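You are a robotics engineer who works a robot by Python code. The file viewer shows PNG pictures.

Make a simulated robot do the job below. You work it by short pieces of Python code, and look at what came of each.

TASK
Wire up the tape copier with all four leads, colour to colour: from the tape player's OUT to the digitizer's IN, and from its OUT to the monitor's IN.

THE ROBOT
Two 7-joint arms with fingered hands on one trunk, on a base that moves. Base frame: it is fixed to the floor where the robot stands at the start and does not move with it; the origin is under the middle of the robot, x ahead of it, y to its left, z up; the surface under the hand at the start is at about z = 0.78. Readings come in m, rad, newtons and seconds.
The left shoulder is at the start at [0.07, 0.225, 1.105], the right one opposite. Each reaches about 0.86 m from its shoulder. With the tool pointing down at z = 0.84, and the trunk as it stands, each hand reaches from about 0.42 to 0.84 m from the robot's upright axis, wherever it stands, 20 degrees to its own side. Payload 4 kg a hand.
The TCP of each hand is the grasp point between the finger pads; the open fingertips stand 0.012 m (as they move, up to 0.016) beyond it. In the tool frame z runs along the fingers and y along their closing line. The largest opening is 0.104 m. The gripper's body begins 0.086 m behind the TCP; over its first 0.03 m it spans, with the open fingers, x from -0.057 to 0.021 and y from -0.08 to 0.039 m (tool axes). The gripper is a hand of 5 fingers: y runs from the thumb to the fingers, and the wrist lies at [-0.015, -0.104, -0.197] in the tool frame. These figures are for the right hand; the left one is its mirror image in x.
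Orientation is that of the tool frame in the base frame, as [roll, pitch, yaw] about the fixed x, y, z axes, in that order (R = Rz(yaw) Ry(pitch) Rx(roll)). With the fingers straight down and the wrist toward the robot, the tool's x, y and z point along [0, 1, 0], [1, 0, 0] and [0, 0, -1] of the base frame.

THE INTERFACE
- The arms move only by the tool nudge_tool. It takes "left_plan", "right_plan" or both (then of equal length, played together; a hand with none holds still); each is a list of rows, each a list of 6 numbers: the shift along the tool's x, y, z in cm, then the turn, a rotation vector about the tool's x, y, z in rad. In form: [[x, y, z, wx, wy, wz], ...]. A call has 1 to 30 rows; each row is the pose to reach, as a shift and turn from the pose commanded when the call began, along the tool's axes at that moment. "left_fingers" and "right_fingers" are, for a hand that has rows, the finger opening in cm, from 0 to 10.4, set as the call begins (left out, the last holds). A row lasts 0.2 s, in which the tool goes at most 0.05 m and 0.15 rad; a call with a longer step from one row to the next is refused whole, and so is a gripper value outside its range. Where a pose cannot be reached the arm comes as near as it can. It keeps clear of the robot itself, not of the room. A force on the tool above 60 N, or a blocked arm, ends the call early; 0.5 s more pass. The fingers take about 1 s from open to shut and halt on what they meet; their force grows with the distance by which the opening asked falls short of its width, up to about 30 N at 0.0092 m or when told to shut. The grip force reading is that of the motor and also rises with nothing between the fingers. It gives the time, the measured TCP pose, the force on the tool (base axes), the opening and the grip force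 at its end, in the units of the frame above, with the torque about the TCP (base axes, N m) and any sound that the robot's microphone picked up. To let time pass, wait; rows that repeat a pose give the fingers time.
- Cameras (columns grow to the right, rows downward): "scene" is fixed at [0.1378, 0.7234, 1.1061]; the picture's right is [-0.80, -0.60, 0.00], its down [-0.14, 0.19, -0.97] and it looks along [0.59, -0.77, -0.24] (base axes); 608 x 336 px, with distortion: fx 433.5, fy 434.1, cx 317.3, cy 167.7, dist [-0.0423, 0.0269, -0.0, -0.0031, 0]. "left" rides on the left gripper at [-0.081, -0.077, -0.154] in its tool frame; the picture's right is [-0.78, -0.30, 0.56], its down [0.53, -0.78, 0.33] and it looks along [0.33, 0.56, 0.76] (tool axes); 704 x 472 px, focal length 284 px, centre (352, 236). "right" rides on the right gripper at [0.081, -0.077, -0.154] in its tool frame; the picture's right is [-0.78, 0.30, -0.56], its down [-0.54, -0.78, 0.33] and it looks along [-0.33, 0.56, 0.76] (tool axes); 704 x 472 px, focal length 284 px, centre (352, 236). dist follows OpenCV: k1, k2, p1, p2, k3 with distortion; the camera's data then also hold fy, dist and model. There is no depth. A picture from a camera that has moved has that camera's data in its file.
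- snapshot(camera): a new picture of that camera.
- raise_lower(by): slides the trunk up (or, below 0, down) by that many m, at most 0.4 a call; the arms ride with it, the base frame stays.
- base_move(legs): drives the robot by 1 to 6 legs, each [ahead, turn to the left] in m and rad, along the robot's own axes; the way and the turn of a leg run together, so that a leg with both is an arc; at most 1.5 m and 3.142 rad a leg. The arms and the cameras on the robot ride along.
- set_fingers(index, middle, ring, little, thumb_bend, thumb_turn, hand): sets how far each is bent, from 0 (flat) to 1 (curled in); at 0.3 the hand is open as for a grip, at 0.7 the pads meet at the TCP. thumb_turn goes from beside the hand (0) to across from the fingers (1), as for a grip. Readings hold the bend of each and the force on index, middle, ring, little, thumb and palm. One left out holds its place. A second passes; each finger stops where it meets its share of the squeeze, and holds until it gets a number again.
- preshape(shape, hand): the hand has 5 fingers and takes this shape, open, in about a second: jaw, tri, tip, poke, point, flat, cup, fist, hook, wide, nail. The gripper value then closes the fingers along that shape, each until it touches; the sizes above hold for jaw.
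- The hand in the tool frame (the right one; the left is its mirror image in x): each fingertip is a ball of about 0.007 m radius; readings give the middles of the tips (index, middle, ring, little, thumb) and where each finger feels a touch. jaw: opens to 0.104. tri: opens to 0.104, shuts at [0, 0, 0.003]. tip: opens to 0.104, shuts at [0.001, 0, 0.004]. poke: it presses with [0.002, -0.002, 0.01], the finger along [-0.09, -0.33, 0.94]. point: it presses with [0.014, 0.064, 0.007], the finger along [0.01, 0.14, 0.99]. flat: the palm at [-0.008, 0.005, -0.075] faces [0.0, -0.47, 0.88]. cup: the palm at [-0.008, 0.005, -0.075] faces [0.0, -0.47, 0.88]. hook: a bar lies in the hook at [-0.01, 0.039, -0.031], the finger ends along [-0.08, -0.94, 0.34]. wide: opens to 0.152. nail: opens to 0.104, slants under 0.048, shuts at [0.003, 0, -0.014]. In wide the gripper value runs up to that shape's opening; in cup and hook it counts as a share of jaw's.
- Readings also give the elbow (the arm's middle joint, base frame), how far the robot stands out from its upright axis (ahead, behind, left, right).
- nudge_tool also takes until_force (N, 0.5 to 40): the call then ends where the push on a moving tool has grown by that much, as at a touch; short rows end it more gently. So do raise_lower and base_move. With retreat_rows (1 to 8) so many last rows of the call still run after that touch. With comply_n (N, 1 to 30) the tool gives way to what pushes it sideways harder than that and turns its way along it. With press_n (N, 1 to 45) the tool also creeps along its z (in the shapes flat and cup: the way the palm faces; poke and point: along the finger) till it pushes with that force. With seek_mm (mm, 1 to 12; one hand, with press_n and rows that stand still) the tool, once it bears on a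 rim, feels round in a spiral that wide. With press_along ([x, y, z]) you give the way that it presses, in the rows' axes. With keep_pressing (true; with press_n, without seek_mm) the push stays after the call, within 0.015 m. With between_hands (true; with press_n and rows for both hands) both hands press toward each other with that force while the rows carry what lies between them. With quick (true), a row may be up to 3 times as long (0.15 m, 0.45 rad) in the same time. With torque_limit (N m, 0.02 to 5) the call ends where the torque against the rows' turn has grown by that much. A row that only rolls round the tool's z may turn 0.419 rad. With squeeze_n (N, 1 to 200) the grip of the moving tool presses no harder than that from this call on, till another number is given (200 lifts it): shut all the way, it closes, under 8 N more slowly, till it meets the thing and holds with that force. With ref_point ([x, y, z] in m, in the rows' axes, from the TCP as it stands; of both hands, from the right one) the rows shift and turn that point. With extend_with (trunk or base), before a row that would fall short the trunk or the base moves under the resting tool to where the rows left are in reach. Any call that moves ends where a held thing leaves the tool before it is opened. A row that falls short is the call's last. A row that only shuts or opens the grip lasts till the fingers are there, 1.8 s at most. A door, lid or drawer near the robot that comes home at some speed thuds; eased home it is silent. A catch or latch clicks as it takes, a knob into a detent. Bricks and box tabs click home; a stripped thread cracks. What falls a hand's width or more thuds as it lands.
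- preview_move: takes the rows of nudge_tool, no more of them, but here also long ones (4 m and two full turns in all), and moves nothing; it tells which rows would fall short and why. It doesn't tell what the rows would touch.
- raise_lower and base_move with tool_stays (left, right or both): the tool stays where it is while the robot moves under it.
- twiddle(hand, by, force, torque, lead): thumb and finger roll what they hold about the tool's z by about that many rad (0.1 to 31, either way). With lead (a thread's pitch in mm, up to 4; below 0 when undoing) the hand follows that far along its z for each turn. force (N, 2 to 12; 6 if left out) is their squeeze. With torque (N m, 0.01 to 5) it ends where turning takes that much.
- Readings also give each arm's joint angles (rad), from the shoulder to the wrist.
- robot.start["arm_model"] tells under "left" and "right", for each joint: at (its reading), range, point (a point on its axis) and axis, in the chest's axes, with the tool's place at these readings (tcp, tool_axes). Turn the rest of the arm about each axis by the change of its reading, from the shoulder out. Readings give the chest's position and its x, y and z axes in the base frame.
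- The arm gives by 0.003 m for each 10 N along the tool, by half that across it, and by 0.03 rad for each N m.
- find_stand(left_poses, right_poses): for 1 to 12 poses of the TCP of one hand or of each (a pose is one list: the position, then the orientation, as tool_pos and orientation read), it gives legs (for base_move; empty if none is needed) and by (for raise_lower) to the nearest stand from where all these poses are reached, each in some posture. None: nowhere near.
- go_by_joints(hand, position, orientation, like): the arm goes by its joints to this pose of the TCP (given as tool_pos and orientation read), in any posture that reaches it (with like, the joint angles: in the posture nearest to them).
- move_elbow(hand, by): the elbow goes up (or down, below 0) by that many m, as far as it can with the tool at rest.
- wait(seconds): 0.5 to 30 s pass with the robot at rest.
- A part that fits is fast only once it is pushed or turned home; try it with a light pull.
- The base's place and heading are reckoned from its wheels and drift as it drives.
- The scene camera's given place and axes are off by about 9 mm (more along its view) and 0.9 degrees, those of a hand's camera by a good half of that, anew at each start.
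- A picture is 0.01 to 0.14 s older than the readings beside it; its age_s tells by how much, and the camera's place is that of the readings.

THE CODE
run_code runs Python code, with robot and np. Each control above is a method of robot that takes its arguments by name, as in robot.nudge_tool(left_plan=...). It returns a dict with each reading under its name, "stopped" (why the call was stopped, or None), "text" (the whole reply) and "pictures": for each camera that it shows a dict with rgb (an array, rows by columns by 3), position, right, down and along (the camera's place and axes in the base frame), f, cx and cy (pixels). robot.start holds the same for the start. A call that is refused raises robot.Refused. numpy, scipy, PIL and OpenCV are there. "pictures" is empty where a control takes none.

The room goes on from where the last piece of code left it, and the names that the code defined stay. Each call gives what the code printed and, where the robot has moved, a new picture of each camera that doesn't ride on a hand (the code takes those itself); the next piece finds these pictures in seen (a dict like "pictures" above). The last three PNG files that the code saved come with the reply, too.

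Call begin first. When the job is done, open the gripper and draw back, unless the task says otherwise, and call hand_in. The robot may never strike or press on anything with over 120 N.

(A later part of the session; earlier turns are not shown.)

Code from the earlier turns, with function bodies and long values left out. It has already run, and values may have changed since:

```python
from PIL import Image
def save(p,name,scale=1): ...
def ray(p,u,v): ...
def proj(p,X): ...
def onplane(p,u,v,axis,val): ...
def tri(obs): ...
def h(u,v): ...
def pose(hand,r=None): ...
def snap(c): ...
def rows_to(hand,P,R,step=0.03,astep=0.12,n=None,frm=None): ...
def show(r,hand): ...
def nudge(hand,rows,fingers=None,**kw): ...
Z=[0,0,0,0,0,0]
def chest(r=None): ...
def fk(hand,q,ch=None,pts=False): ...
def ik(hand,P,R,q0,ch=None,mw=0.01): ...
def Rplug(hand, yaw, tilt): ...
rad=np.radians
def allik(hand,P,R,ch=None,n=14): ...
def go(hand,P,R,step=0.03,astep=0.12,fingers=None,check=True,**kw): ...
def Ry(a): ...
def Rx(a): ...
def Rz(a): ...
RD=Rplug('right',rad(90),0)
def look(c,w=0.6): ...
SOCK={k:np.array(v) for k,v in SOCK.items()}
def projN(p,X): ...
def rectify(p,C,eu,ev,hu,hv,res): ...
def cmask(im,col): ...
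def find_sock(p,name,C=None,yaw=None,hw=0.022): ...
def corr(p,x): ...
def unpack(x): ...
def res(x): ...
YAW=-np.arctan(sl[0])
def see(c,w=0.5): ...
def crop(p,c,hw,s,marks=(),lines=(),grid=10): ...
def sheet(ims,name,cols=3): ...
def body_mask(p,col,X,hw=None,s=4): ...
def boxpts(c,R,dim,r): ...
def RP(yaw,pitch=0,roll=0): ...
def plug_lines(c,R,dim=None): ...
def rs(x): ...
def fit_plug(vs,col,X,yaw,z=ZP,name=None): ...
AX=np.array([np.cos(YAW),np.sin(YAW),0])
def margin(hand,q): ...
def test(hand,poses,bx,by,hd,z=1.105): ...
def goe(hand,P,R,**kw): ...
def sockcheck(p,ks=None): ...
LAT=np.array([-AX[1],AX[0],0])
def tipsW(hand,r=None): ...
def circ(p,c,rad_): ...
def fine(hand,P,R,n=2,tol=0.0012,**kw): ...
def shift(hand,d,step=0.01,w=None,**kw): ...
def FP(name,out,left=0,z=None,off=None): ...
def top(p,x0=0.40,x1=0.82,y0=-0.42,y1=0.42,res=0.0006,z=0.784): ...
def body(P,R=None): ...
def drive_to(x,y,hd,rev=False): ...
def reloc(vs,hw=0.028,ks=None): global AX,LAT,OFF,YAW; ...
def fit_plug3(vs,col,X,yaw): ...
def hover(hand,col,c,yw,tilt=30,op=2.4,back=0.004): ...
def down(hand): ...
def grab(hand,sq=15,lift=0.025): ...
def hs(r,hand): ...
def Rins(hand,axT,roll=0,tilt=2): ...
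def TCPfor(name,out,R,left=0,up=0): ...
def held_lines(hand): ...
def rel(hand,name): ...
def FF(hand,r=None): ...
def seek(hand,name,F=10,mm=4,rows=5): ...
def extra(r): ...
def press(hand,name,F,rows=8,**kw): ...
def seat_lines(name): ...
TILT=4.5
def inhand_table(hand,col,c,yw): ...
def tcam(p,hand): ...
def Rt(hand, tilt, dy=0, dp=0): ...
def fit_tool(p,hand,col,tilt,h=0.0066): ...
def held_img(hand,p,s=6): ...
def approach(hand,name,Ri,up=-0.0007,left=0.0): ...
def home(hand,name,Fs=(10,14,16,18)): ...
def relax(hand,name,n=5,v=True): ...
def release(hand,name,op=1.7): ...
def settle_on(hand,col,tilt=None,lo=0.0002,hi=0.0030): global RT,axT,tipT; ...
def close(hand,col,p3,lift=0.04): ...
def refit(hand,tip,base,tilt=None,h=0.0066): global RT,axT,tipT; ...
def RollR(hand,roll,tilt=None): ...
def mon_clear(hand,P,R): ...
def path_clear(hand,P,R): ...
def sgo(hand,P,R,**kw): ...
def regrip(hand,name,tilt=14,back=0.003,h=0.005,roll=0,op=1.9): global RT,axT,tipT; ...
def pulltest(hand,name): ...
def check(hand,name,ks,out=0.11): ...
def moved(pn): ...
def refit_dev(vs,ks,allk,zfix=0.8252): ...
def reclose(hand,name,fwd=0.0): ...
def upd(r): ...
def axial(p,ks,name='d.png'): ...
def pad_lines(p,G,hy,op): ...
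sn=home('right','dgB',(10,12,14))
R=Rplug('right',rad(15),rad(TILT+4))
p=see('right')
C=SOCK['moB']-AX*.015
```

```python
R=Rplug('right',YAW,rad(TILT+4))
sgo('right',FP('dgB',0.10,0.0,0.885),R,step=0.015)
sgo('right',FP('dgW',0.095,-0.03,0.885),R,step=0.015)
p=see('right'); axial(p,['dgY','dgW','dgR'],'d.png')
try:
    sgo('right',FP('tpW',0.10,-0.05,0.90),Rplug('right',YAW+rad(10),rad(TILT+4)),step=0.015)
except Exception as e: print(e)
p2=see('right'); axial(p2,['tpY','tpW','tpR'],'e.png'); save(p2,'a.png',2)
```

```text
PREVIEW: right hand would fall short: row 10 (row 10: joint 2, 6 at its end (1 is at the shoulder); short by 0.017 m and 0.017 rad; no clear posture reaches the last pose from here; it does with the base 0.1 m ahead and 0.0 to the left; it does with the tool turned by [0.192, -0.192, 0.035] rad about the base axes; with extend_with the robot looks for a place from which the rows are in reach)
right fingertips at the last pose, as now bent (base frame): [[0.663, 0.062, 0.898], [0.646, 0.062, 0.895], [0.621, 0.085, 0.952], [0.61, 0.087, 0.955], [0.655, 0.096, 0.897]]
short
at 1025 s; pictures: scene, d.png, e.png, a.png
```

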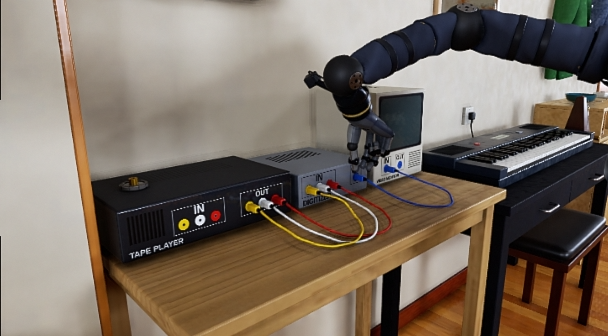

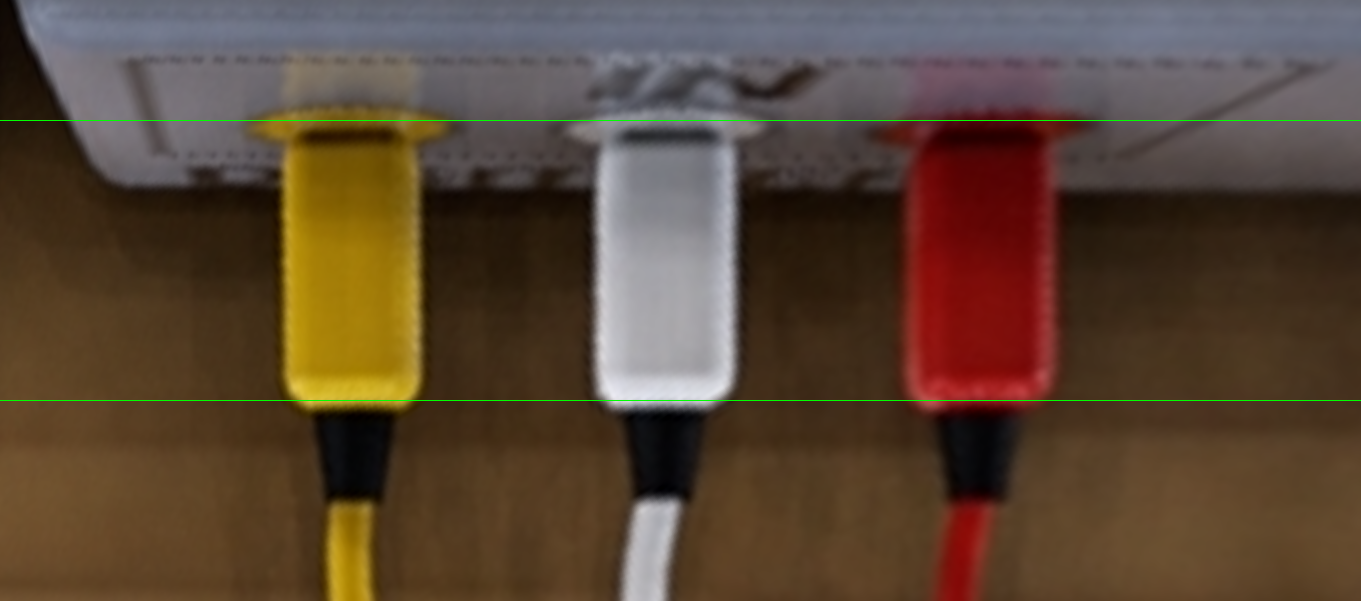

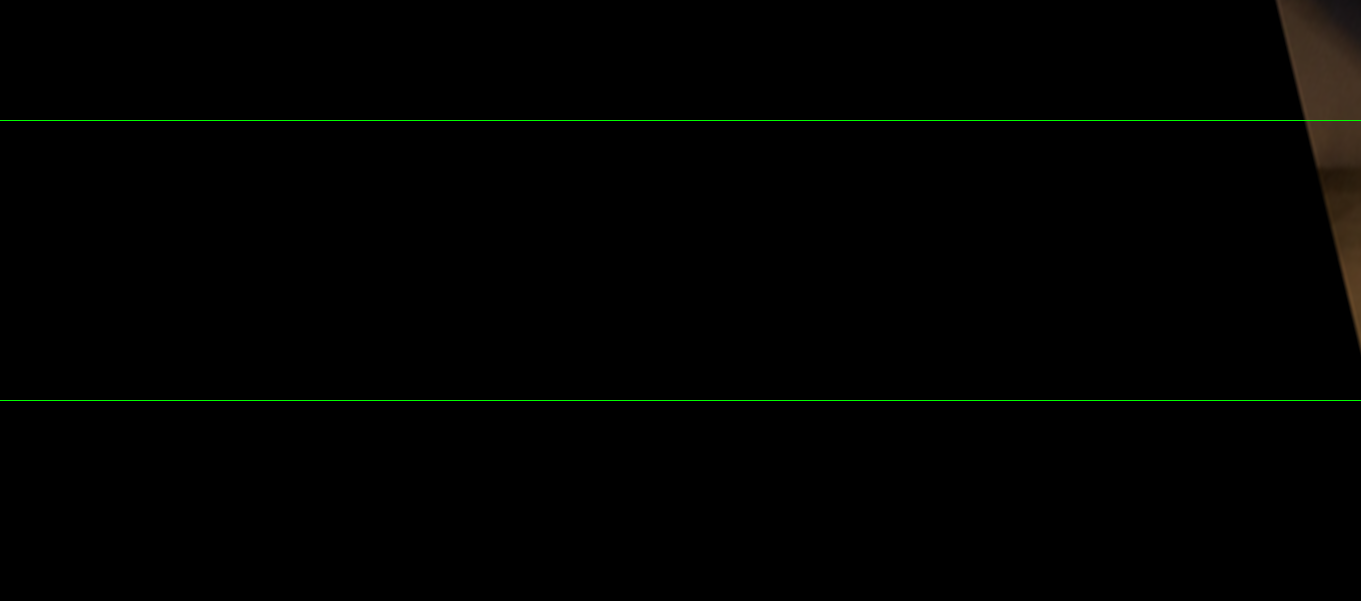

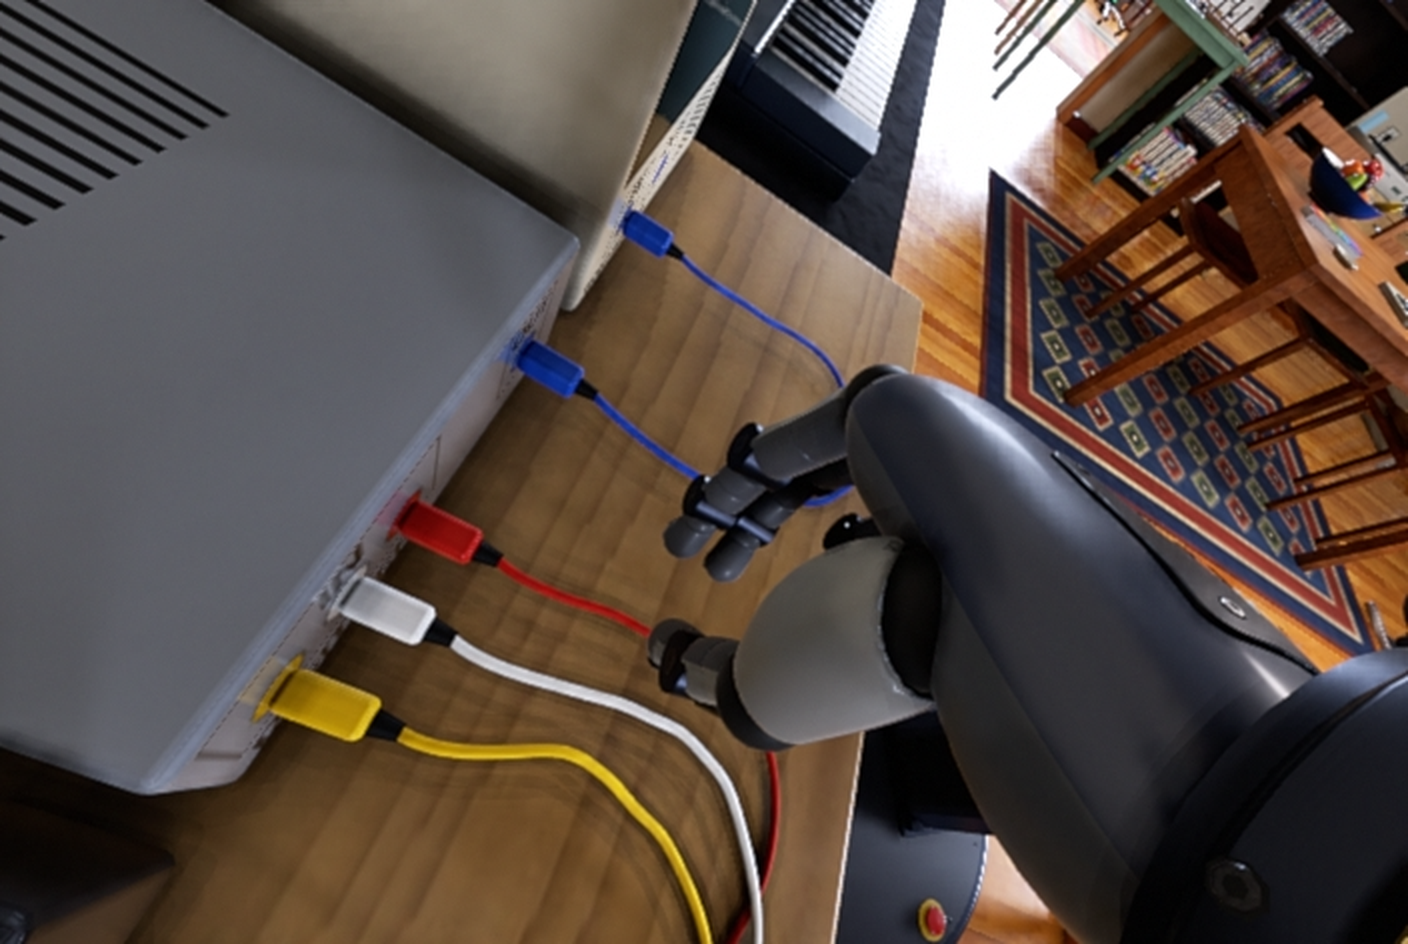

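```python
P,R=pose('right')
sgo('right',P-AX*0.05+[0,0,0.07],R,step=0.02)
Pp,Rp=body((0.45,-0.24,1.08),RD)
sgo('right',Pp,Rp,step=0.03)
print(pose('left'))
RL=Rplug('left',YAW,rad(TILT+4)); PL=FP('tpW',0.095,0.03,0.90)
print(robot.preview_move(left_plan=rows_to('left',PL,RL,n=25))['text'])
```

```text
go: right err [0.003  0.0005 0.001 ] 0.004 None
(array([0.3949, 0.325 , 1.2224]), array([[-0.2291,  0.9734, -0.0035],
       [ 0.9734,  0.2291, -0.0008],
       [-0.    , -0.0036, -1.    ]]))
every row is in reach
left fingertips at the last pose, as now bent (base frame): [[0.685, 0.175, 0.897], [0.668, 0.178, 0.895], [0.64, 0.155, 0.95], [0.628, 0.156, 0.956], [0.67, 0.136, 0.898]]
at 1031 s; pictures: scene
```

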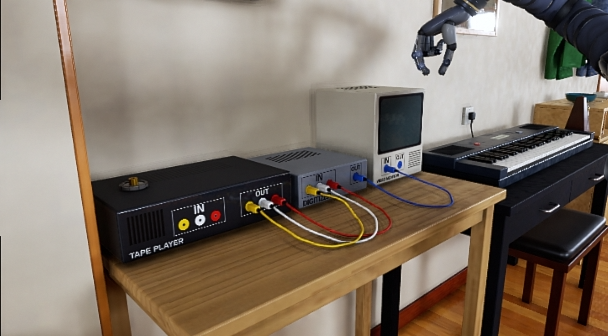

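```python
P0,R0=pose('left')
go('left',PL+[0,0,0.10]-AX*0.03,RL,step=0.025)
go('left',PL,RL,step=0.015)
p2=see('left'); axial(p2,['tpY','tpW','tpR'],'e.png'); save(p2,'a.png',2)
go('left',PL+[0,0,0.10]-AX*0.03,RL,step=0.02)
go('left',P0,R0,step=0.025)
upd(robot.nudge_tool(left_plan=[Z]*5,right_plan=[Z]*5,left_fingers=8,right_fingers=8))
upd(robot.wait(seconds=3))
s=see('scene'); moved(s)
Image.fromarray(s['rgb']).crop((80,70,520,290)).resize((1540,770),Image.BICUBIC).save('s.png')
```

```text
go: left err [-0.0031  0.0002  0.001 ] 0.008 None
tape 0.96 [ 0.09 -0.16]
dg top 0.86 [-0.36 -0.28]
dg front 0.74 [-1.13  0.58]
monitor 0.88 [ 0.22 -0.04]
table 1.0 [-0.01 -0.01]
at 1047 s; pictures: scene, e.png, a.png, s.png
```

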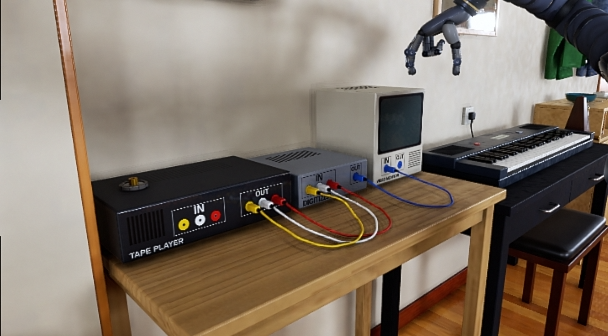

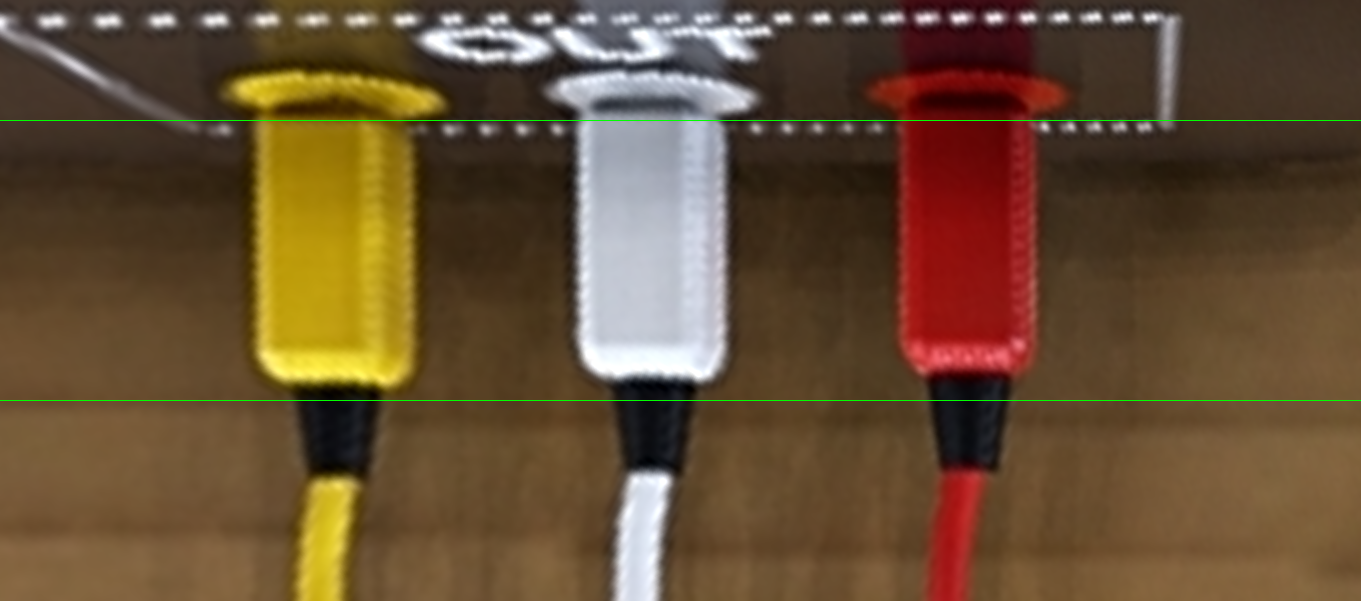

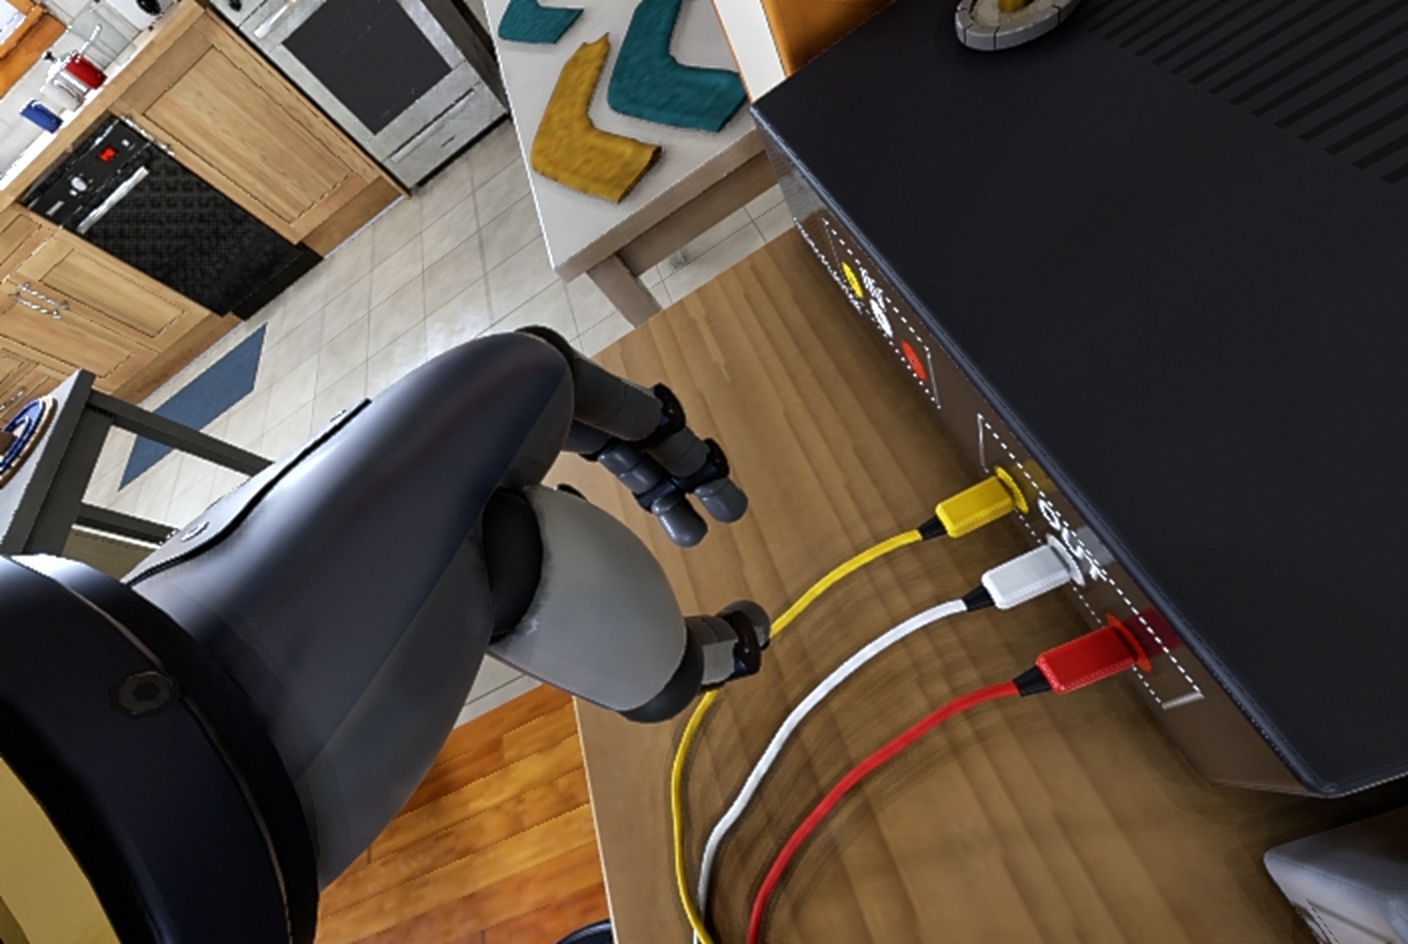

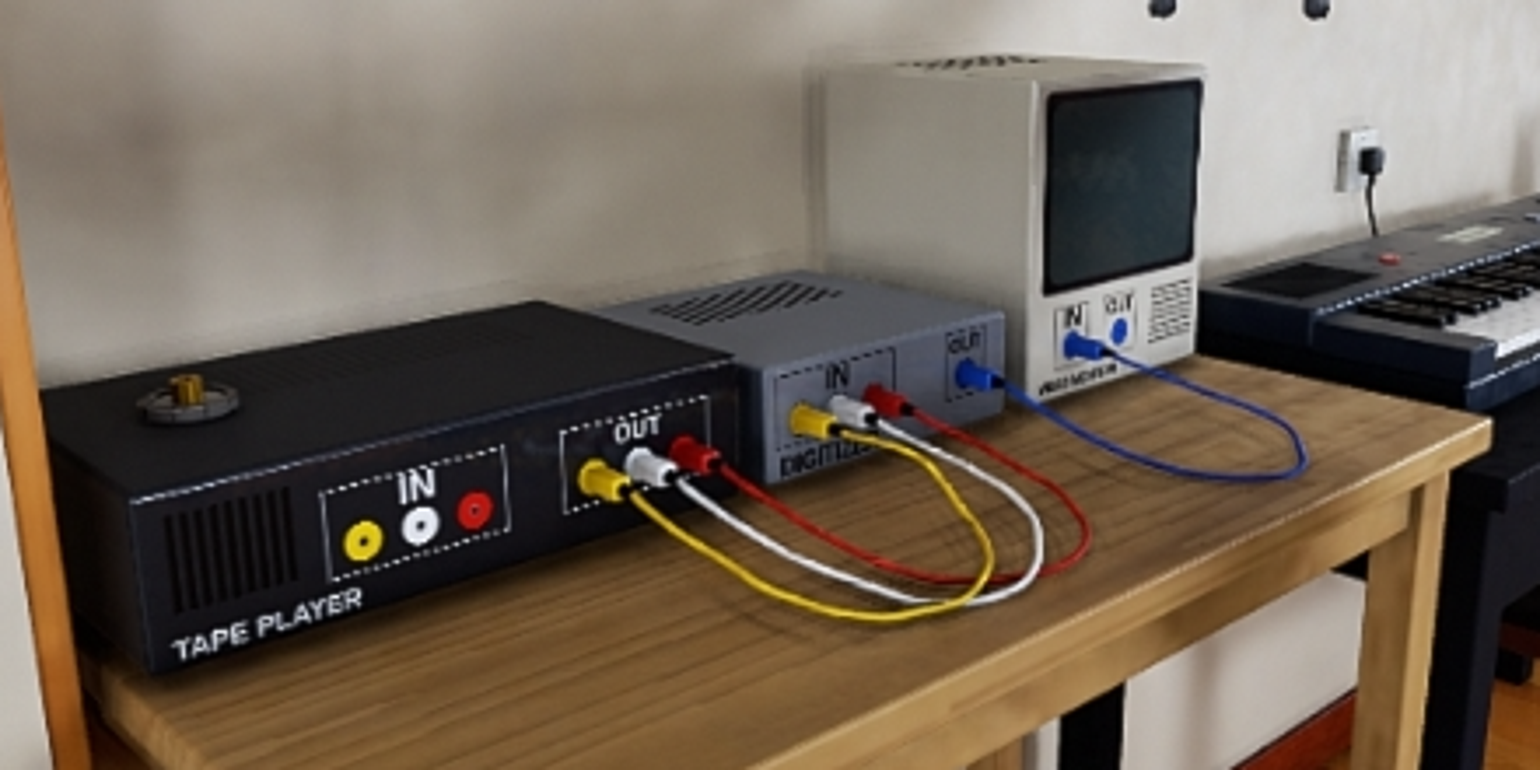

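Request:
hand_in()

```text
Handed in.
```

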